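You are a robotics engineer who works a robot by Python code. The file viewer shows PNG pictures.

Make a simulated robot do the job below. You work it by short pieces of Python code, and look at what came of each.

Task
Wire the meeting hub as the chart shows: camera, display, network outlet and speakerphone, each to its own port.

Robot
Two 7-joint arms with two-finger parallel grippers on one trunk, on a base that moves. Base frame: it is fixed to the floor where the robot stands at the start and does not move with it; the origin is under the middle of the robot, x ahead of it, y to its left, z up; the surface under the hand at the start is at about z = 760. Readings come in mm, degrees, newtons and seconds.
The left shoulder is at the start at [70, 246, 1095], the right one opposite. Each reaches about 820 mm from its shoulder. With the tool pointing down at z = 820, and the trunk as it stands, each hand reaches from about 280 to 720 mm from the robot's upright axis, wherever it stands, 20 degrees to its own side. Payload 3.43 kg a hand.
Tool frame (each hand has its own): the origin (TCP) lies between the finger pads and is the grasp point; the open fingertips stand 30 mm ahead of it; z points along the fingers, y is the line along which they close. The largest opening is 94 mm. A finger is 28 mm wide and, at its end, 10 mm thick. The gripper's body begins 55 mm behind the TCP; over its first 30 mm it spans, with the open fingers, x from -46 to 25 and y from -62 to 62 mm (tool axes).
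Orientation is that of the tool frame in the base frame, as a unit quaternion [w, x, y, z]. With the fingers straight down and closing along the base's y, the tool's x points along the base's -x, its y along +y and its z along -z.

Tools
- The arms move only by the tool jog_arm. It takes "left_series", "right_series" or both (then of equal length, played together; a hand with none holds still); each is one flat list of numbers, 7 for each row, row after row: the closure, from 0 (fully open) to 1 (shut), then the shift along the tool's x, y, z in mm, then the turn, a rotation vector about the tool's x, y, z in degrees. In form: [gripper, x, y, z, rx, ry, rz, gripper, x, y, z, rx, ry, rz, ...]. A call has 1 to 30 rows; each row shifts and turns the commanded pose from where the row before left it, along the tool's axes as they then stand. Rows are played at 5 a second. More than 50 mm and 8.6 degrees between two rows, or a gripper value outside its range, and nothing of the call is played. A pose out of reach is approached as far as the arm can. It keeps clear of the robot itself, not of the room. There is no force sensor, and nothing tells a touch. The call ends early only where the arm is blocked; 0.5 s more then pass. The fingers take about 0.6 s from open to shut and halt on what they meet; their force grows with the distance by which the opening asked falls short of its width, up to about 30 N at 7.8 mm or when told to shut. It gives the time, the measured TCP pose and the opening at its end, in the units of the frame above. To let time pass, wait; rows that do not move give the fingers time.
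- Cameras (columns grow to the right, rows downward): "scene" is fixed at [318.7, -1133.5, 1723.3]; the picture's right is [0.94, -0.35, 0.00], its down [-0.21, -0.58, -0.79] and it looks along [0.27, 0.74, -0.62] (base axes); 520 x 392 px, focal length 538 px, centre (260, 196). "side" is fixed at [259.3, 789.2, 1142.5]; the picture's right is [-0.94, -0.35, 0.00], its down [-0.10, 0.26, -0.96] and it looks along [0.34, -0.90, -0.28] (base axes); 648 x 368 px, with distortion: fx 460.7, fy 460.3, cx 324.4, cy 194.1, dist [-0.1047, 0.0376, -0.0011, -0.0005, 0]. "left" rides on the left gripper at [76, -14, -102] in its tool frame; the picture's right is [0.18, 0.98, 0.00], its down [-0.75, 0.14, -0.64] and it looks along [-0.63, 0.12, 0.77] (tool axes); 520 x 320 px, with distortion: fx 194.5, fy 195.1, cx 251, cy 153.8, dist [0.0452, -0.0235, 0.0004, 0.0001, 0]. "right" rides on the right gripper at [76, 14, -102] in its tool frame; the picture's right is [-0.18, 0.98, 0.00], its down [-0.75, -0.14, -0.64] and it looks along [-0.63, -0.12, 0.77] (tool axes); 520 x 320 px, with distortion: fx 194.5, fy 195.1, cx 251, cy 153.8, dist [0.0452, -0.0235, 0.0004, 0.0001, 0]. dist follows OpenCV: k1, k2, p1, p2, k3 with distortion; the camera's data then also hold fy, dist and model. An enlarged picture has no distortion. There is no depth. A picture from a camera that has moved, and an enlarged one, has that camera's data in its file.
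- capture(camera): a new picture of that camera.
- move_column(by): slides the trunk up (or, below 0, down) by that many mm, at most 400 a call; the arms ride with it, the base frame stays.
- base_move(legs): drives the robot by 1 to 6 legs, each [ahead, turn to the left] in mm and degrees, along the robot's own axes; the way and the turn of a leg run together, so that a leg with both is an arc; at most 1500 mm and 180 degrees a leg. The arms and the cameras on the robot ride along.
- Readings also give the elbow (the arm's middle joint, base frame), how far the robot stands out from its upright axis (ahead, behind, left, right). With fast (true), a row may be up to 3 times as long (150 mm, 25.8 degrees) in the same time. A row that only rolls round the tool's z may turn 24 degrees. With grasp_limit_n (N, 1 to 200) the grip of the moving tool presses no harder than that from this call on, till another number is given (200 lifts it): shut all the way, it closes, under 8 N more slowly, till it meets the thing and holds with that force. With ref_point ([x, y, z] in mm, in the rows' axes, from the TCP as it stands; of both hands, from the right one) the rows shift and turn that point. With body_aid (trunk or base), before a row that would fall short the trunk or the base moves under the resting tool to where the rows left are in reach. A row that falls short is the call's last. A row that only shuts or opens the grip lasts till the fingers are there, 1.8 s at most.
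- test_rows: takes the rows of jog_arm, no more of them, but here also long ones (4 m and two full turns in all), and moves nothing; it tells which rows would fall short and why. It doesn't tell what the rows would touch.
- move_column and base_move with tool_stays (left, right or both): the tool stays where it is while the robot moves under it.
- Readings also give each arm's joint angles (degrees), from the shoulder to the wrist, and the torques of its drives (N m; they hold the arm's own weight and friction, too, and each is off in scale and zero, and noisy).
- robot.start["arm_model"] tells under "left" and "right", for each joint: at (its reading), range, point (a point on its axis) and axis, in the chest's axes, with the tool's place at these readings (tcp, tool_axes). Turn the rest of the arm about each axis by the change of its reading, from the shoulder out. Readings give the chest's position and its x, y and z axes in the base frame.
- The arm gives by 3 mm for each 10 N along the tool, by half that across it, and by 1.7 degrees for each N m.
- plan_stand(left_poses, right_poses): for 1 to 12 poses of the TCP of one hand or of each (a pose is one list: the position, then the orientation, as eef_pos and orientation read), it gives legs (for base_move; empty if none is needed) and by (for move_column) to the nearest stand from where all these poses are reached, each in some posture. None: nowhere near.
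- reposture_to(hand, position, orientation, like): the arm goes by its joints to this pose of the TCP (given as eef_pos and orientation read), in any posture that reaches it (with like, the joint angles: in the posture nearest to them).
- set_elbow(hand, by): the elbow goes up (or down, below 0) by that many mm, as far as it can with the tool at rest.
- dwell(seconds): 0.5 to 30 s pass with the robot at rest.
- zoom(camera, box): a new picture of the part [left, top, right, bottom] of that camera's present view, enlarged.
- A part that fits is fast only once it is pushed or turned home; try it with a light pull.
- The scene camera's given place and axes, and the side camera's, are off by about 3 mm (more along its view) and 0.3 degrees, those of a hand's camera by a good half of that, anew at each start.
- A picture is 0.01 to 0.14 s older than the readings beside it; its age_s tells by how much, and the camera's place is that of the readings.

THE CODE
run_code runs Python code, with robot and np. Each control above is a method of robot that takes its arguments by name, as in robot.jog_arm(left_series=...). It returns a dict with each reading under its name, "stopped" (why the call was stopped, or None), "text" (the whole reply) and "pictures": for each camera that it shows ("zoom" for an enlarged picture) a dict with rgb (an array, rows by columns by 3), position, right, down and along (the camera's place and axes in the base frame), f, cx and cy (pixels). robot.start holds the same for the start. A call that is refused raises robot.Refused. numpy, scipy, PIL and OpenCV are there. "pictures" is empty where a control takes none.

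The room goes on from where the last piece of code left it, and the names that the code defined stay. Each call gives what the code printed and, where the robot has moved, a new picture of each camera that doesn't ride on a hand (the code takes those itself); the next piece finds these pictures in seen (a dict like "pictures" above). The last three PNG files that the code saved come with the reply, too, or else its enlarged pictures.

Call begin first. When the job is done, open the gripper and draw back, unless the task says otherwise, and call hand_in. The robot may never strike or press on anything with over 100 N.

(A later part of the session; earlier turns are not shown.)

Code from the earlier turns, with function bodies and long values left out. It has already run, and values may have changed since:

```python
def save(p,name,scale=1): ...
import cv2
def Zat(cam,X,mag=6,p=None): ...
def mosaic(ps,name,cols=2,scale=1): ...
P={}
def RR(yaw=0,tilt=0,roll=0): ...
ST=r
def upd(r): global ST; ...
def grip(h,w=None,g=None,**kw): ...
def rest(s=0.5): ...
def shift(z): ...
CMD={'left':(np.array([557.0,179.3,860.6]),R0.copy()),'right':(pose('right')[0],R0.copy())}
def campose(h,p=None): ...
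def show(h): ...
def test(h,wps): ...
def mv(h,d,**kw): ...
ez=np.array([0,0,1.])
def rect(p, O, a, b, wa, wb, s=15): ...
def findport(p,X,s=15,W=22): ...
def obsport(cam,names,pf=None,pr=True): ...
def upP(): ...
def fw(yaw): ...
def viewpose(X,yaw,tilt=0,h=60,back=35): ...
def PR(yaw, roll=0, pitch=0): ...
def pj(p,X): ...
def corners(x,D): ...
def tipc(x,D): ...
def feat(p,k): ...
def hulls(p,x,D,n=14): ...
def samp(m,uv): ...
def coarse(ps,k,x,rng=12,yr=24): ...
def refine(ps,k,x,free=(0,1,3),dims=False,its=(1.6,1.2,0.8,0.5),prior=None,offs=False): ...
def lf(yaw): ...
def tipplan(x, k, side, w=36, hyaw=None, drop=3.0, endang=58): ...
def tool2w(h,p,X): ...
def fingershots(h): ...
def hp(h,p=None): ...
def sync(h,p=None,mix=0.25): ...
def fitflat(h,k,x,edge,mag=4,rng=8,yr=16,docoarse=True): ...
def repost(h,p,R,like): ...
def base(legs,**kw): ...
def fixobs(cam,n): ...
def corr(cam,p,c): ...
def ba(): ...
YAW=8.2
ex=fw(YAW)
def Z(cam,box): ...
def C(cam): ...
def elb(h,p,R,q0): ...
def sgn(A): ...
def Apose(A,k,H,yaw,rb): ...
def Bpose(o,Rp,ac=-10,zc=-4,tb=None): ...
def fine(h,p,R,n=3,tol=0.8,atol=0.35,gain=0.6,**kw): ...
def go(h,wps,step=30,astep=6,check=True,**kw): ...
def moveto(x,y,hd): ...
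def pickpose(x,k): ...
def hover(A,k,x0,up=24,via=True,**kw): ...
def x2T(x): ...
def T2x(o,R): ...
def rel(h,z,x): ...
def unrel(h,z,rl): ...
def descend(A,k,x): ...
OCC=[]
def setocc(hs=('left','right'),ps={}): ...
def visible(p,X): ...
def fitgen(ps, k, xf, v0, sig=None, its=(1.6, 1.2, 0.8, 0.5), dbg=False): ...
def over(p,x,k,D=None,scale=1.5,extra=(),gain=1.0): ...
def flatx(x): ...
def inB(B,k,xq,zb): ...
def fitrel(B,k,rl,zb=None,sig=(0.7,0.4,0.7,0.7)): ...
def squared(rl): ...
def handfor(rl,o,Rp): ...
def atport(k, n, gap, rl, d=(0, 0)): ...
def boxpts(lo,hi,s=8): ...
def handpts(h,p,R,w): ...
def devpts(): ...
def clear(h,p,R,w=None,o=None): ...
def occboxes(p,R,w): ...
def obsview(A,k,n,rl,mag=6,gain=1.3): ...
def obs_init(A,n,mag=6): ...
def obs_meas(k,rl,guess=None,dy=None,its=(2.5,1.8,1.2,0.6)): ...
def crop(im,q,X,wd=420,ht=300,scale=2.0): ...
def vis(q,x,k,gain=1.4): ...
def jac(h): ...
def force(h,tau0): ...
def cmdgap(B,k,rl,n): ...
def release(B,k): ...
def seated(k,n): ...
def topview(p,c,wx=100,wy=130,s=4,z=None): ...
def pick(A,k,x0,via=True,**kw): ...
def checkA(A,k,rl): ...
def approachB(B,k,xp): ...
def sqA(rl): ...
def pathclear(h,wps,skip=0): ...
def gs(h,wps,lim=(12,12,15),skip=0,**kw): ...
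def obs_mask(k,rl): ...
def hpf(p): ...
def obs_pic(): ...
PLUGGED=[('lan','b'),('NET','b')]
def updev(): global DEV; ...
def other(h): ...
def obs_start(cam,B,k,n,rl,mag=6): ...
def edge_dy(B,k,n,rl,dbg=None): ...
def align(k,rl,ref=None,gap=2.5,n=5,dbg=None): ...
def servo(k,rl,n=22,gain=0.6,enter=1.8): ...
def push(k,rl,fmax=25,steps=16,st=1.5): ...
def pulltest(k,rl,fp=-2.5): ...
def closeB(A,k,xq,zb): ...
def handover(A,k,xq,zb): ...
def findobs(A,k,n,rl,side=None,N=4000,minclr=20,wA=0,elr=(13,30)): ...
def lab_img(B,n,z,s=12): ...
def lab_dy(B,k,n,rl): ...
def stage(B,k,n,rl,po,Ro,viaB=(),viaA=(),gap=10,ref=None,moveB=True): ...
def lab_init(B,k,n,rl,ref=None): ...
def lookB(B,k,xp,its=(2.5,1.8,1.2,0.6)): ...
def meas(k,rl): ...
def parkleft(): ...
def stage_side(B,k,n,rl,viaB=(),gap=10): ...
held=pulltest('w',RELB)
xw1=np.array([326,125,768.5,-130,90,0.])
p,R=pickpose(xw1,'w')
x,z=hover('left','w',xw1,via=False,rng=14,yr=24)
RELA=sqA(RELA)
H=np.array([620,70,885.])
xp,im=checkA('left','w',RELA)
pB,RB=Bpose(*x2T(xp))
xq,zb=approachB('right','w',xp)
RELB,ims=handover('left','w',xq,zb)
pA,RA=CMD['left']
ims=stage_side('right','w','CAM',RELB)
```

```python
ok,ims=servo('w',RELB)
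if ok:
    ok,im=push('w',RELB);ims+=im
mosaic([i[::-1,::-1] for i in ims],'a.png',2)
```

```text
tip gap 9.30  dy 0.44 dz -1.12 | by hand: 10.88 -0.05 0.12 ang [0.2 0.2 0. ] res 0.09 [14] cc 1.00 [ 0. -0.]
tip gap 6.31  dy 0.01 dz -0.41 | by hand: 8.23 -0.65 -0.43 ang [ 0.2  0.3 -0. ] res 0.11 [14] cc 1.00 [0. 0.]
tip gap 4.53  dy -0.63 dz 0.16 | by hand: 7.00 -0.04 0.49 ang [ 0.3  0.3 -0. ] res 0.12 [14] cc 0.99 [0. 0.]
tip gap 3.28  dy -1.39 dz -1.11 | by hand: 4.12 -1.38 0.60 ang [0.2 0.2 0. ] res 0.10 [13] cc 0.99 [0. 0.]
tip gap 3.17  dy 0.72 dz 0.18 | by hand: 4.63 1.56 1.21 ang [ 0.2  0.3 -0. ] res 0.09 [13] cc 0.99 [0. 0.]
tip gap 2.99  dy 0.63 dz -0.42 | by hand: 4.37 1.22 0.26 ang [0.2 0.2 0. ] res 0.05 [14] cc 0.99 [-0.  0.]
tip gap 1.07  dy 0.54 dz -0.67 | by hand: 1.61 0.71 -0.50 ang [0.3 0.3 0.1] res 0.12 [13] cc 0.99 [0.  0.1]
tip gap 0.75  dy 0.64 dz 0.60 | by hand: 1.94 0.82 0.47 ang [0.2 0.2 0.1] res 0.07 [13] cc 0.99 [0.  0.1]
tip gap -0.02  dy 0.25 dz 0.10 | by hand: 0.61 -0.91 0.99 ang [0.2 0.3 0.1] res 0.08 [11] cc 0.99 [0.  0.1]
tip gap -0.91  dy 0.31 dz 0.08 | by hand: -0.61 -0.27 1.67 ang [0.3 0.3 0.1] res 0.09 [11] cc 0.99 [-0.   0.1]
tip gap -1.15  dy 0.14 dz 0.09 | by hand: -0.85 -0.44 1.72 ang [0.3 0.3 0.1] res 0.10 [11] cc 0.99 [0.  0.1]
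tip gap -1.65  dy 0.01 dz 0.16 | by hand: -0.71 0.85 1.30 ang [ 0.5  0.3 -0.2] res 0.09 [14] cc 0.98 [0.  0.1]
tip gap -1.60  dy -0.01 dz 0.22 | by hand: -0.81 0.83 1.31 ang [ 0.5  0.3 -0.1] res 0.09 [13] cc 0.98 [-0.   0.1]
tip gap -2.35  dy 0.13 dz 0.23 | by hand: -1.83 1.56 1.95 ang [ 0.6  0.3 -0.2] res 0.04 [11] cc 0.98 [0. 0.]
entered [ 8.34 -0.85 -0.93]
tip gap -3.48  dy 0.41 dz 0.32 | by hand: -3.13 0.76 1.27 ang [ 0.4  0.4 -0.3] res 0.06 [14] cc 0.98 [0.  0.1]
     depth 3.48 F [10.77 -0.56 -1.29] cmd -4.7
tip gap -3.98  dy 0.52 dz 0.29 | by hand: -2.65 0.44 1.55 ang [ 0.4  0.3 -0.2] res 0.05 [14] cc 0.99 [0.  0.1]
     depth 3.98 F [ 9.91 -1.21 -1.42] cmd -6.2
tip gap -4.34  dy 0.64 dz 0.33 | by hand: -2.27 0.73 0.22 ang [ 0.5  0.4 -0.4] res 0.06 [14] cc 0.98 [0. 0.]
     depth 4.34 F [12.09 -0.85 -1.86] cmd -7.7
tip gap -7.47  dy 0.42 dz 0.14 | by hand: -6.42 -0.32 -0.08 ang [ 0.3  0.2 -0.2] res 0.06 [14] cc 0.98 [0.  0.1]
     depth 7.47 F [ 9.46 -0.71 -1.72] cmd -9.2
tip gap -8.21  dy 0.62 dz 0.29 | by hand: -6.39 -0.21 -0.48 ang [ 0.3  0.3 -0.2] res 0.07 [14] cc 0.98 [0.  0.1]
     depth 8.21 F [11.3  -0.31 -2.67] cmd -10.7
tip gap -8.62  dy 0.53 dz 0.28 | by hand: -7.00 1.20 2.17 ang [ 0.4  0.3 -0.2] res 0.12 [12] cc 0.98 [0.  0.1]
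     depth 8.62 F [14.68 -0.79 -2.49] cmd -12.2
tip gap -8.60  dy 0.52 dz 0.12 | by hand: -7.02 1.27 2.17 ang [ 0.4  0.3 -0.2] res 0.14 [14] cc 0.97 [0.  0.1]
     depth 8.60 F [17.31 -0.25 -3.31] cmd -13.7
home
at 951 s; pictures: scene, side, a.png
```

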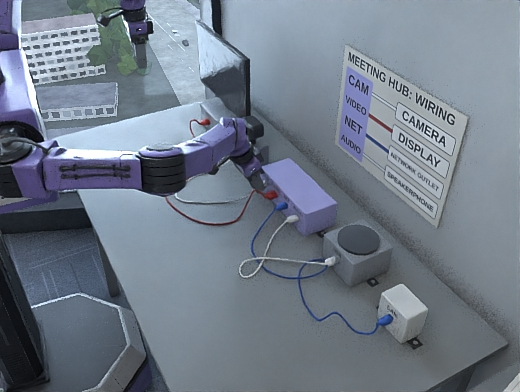

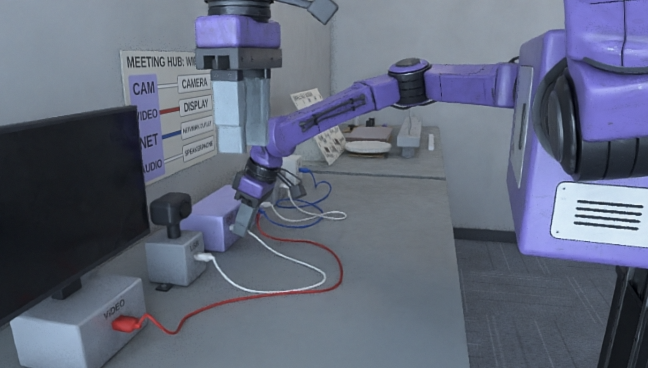

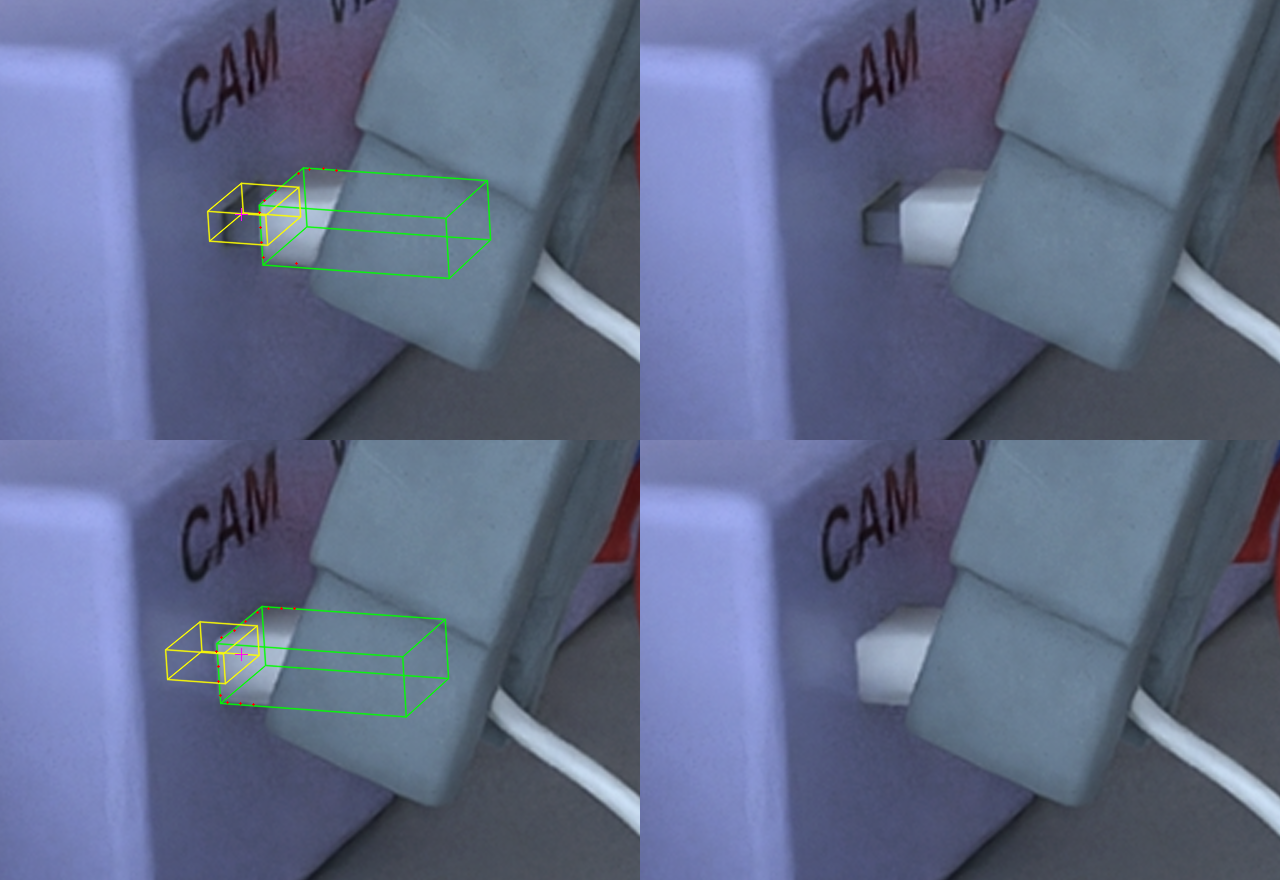

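```python
held=pulltest('w',RELB);print(held);assert held
release('right','w');PLUGGED.append(('CAM','w'))
p,R=CMD['right'];go('right',[(p-40*ex+40*ez,R)]);updev();gs('right',[(np.array([540,-150,1080.]),RR(0,0))])
grip('right',g=0);grip('left',g=0)
base([[-220,0]]);rest(8);OCC.clear()
ims=[]
for n,k in PLUGGED:
    z=Zat('side',P[n]-12*ex,6);x0=np.r_[P[n],YAW,0,0]
    xf=lambda v,_:x0+np.r_[v[0]*ex+v[1]*ez,0,0,0]
    v,e,nn=fitgen([z],k,xf,np.zeros(2),sig=[3,3],its=(2,1.2,.6));print(n,k,'dx %.2f dz %.2f'%tuple(v),round(e,2),nn)
    im=cv2.resize(np.asarray(z['rgb']).astype(np.uint8),None,fx=2,fy=2,interpolation=cv2.INTER_CUBIC)
    ims.append(crop(im,z,P[n]-12*ex+8*ez,460,340,2.0))
mosaic(ims,'a.png',4)
save(Z('scene',[150,90,470,350]),'b.png',2.2)
```

```text
tip gap -8.66  dy 0.52 dz 0.18 | by hand: -7.02 1.27 2.17 ang [ 0.4  0.3 -0.2] res 0.12 [14] cc 0.98 [0.  0.1]
tip gap -8.68  dy 0.40 dz 0.17 | by hand: -8.05 0.16 0.66 ang [ 0.2  0.2 -0.2] res 0.06 [13] cc 0.98 [0.  0.1]
     pull: depth 8.68 F [12.08  1.93 -2.24]
tip gap -8.75  dy 0.40 dz 0.09 | by hand: -8.01 0.15 0.67 ang [ 0.2  0.3 -0.2] res 0.09 [14] cc 0.98 [0.  0.1]
     pull: depth 8.75 F [ 9.9  -0.17 -1.47]
tip gap -8.69  dy 0.40 dz 0.15 | by hand: -7.68 0.49 1.28 ang [ 0.3  0.3 -0. ] res 0.11 [14] cc 0.98 [0.  0.1]
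     pull: depth 8.69 F [ 6.09 -1.07 -1.06]
tip gap -8.70  dy 0.49 dz 0.14 | by hand: -7.33 -0.00 1.28 ang [0.4 0.3 0.2] res 0.11 [14] cc 0.98 [0.  0.1]
     pull: depth 8.70 F [ 2.59 -2.01 -1.15]
tip gap -8.74  dy 0.35 dz 0.14 | by hand: -7.96 -0.39 0.40 ang [0.4 0.3 0.3] res 0.06 [14] cc 0.98 [0.  0.1]
     pull: depth 8.74 F [-1.54 -2.64 -2.51]
tip gap -8.60  dy 0.61 dz 0.22 | by hand: -6.35 0.03 0.69 ang [0.4 0.5 0.3] res 0.10 [14] cc 0.98 [0.  0.1]
     pull: depth 8.60 F [-5.07 -3.19 -2.47]
True
[-120.1, 96.6, 1.4] [-120.4, 96.2, 1094.5]
lan b dx -0.05 dz -0.30 0.1 [29]
NET b dx -0.10 dz 0.03 0.09 [35]
disp r dx 0.45 dz -0.45 0.06 [75]
VIDEO r dx 0.13 dz 0.22 0.15 [45]
AUDIO w dx 0.10 dz -0.10 0.08 [30]
spk w dx -0.05 dz -0.12 0.15 [29]
camUSB w dx 0.01 dz 0.09 0.05 [50]
CAM w dx 0.08 dz -0.11 0.11 [40]
at 977 s; pictures: scene, side, a.png, b.png
```

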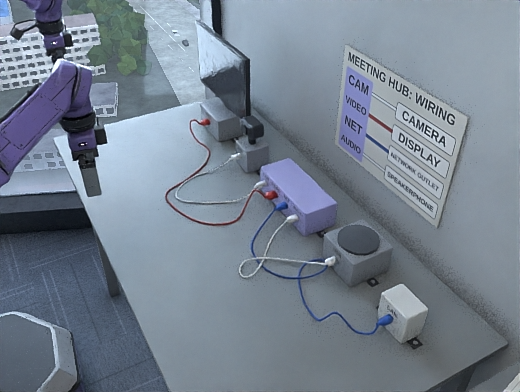

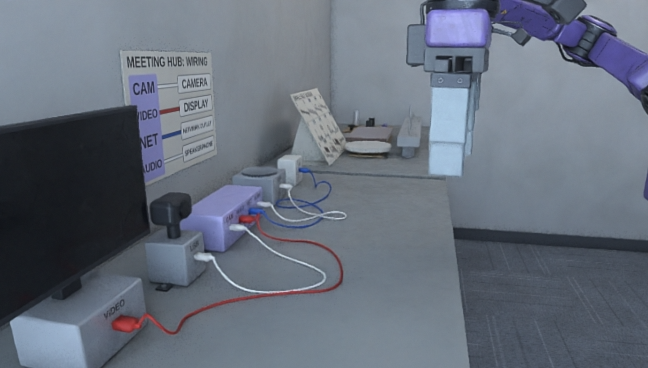

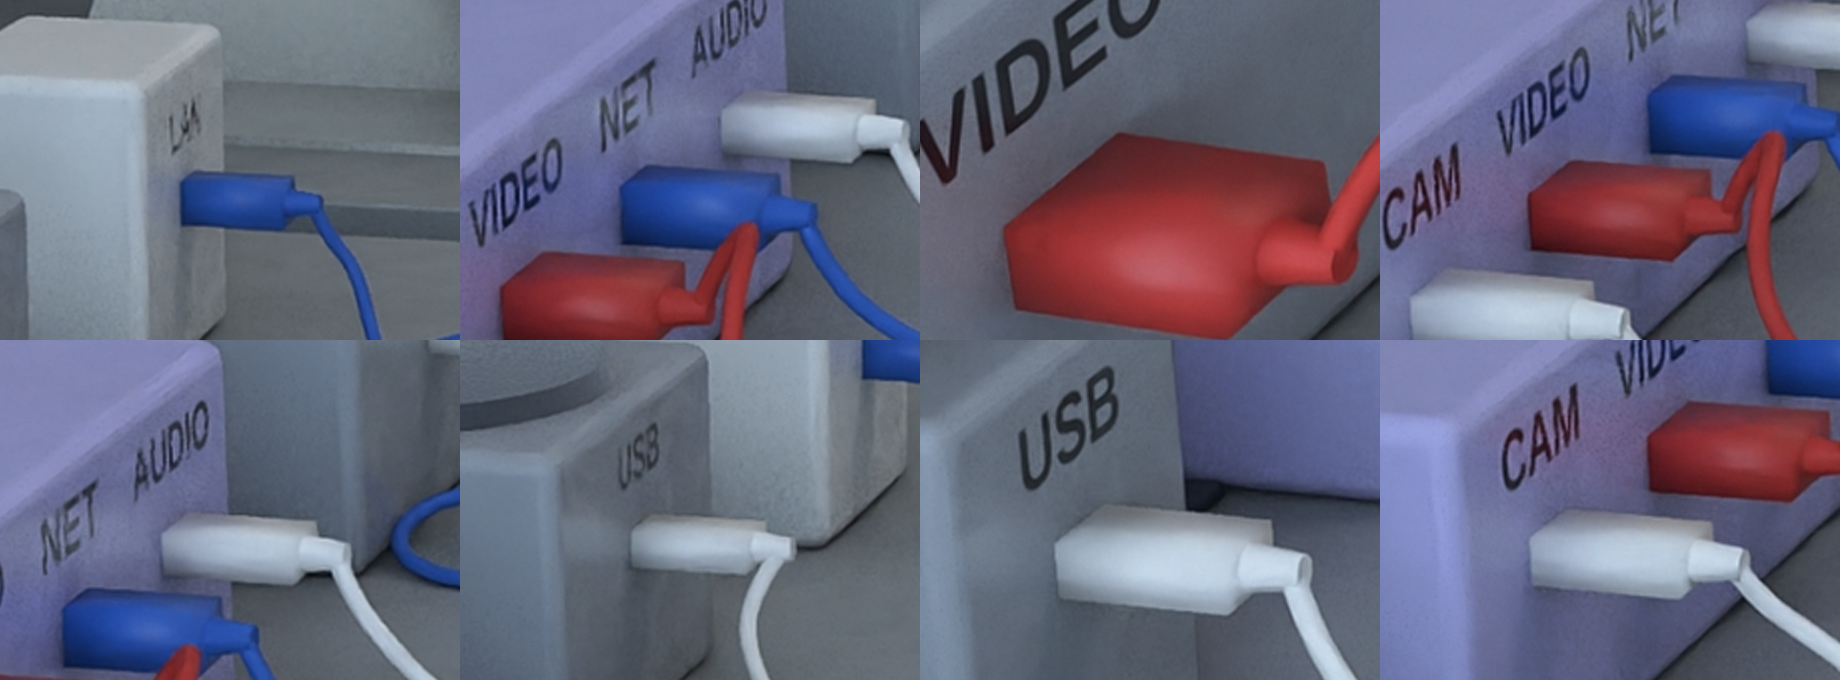

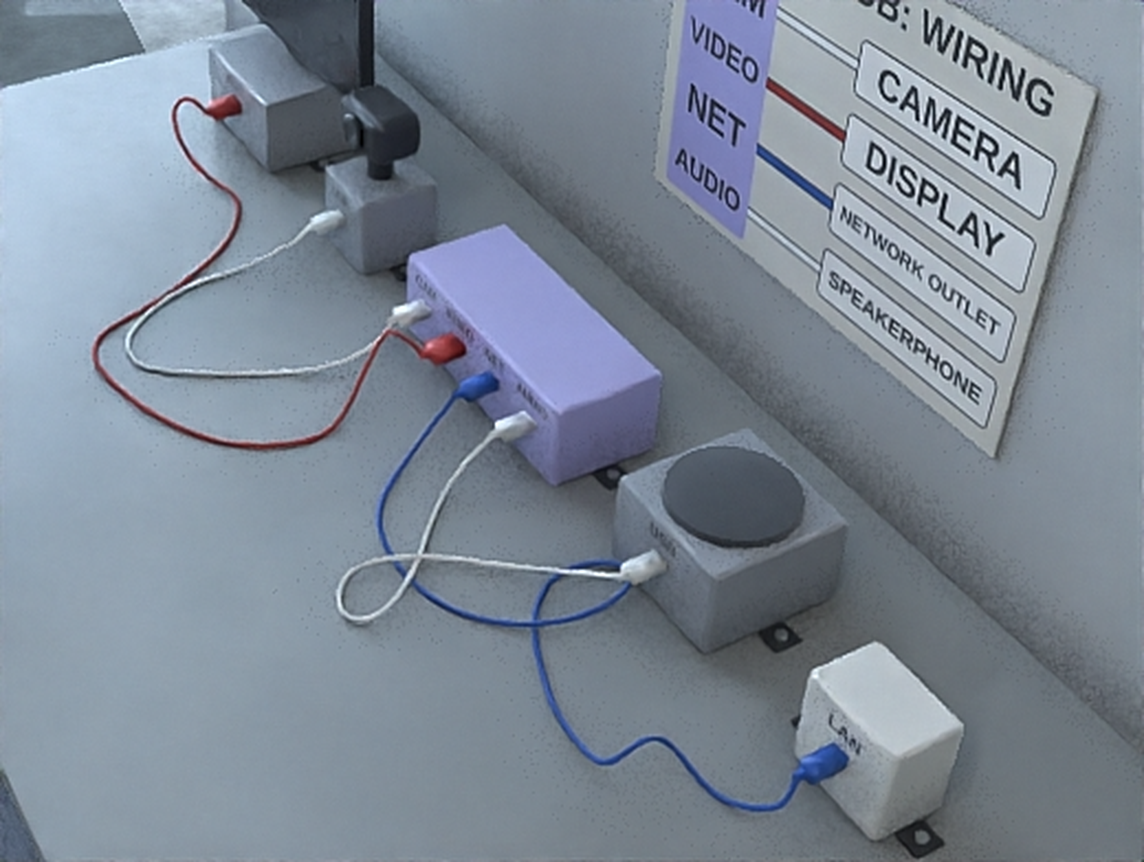

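Request:
hand_in()

```text
Handed in.
```

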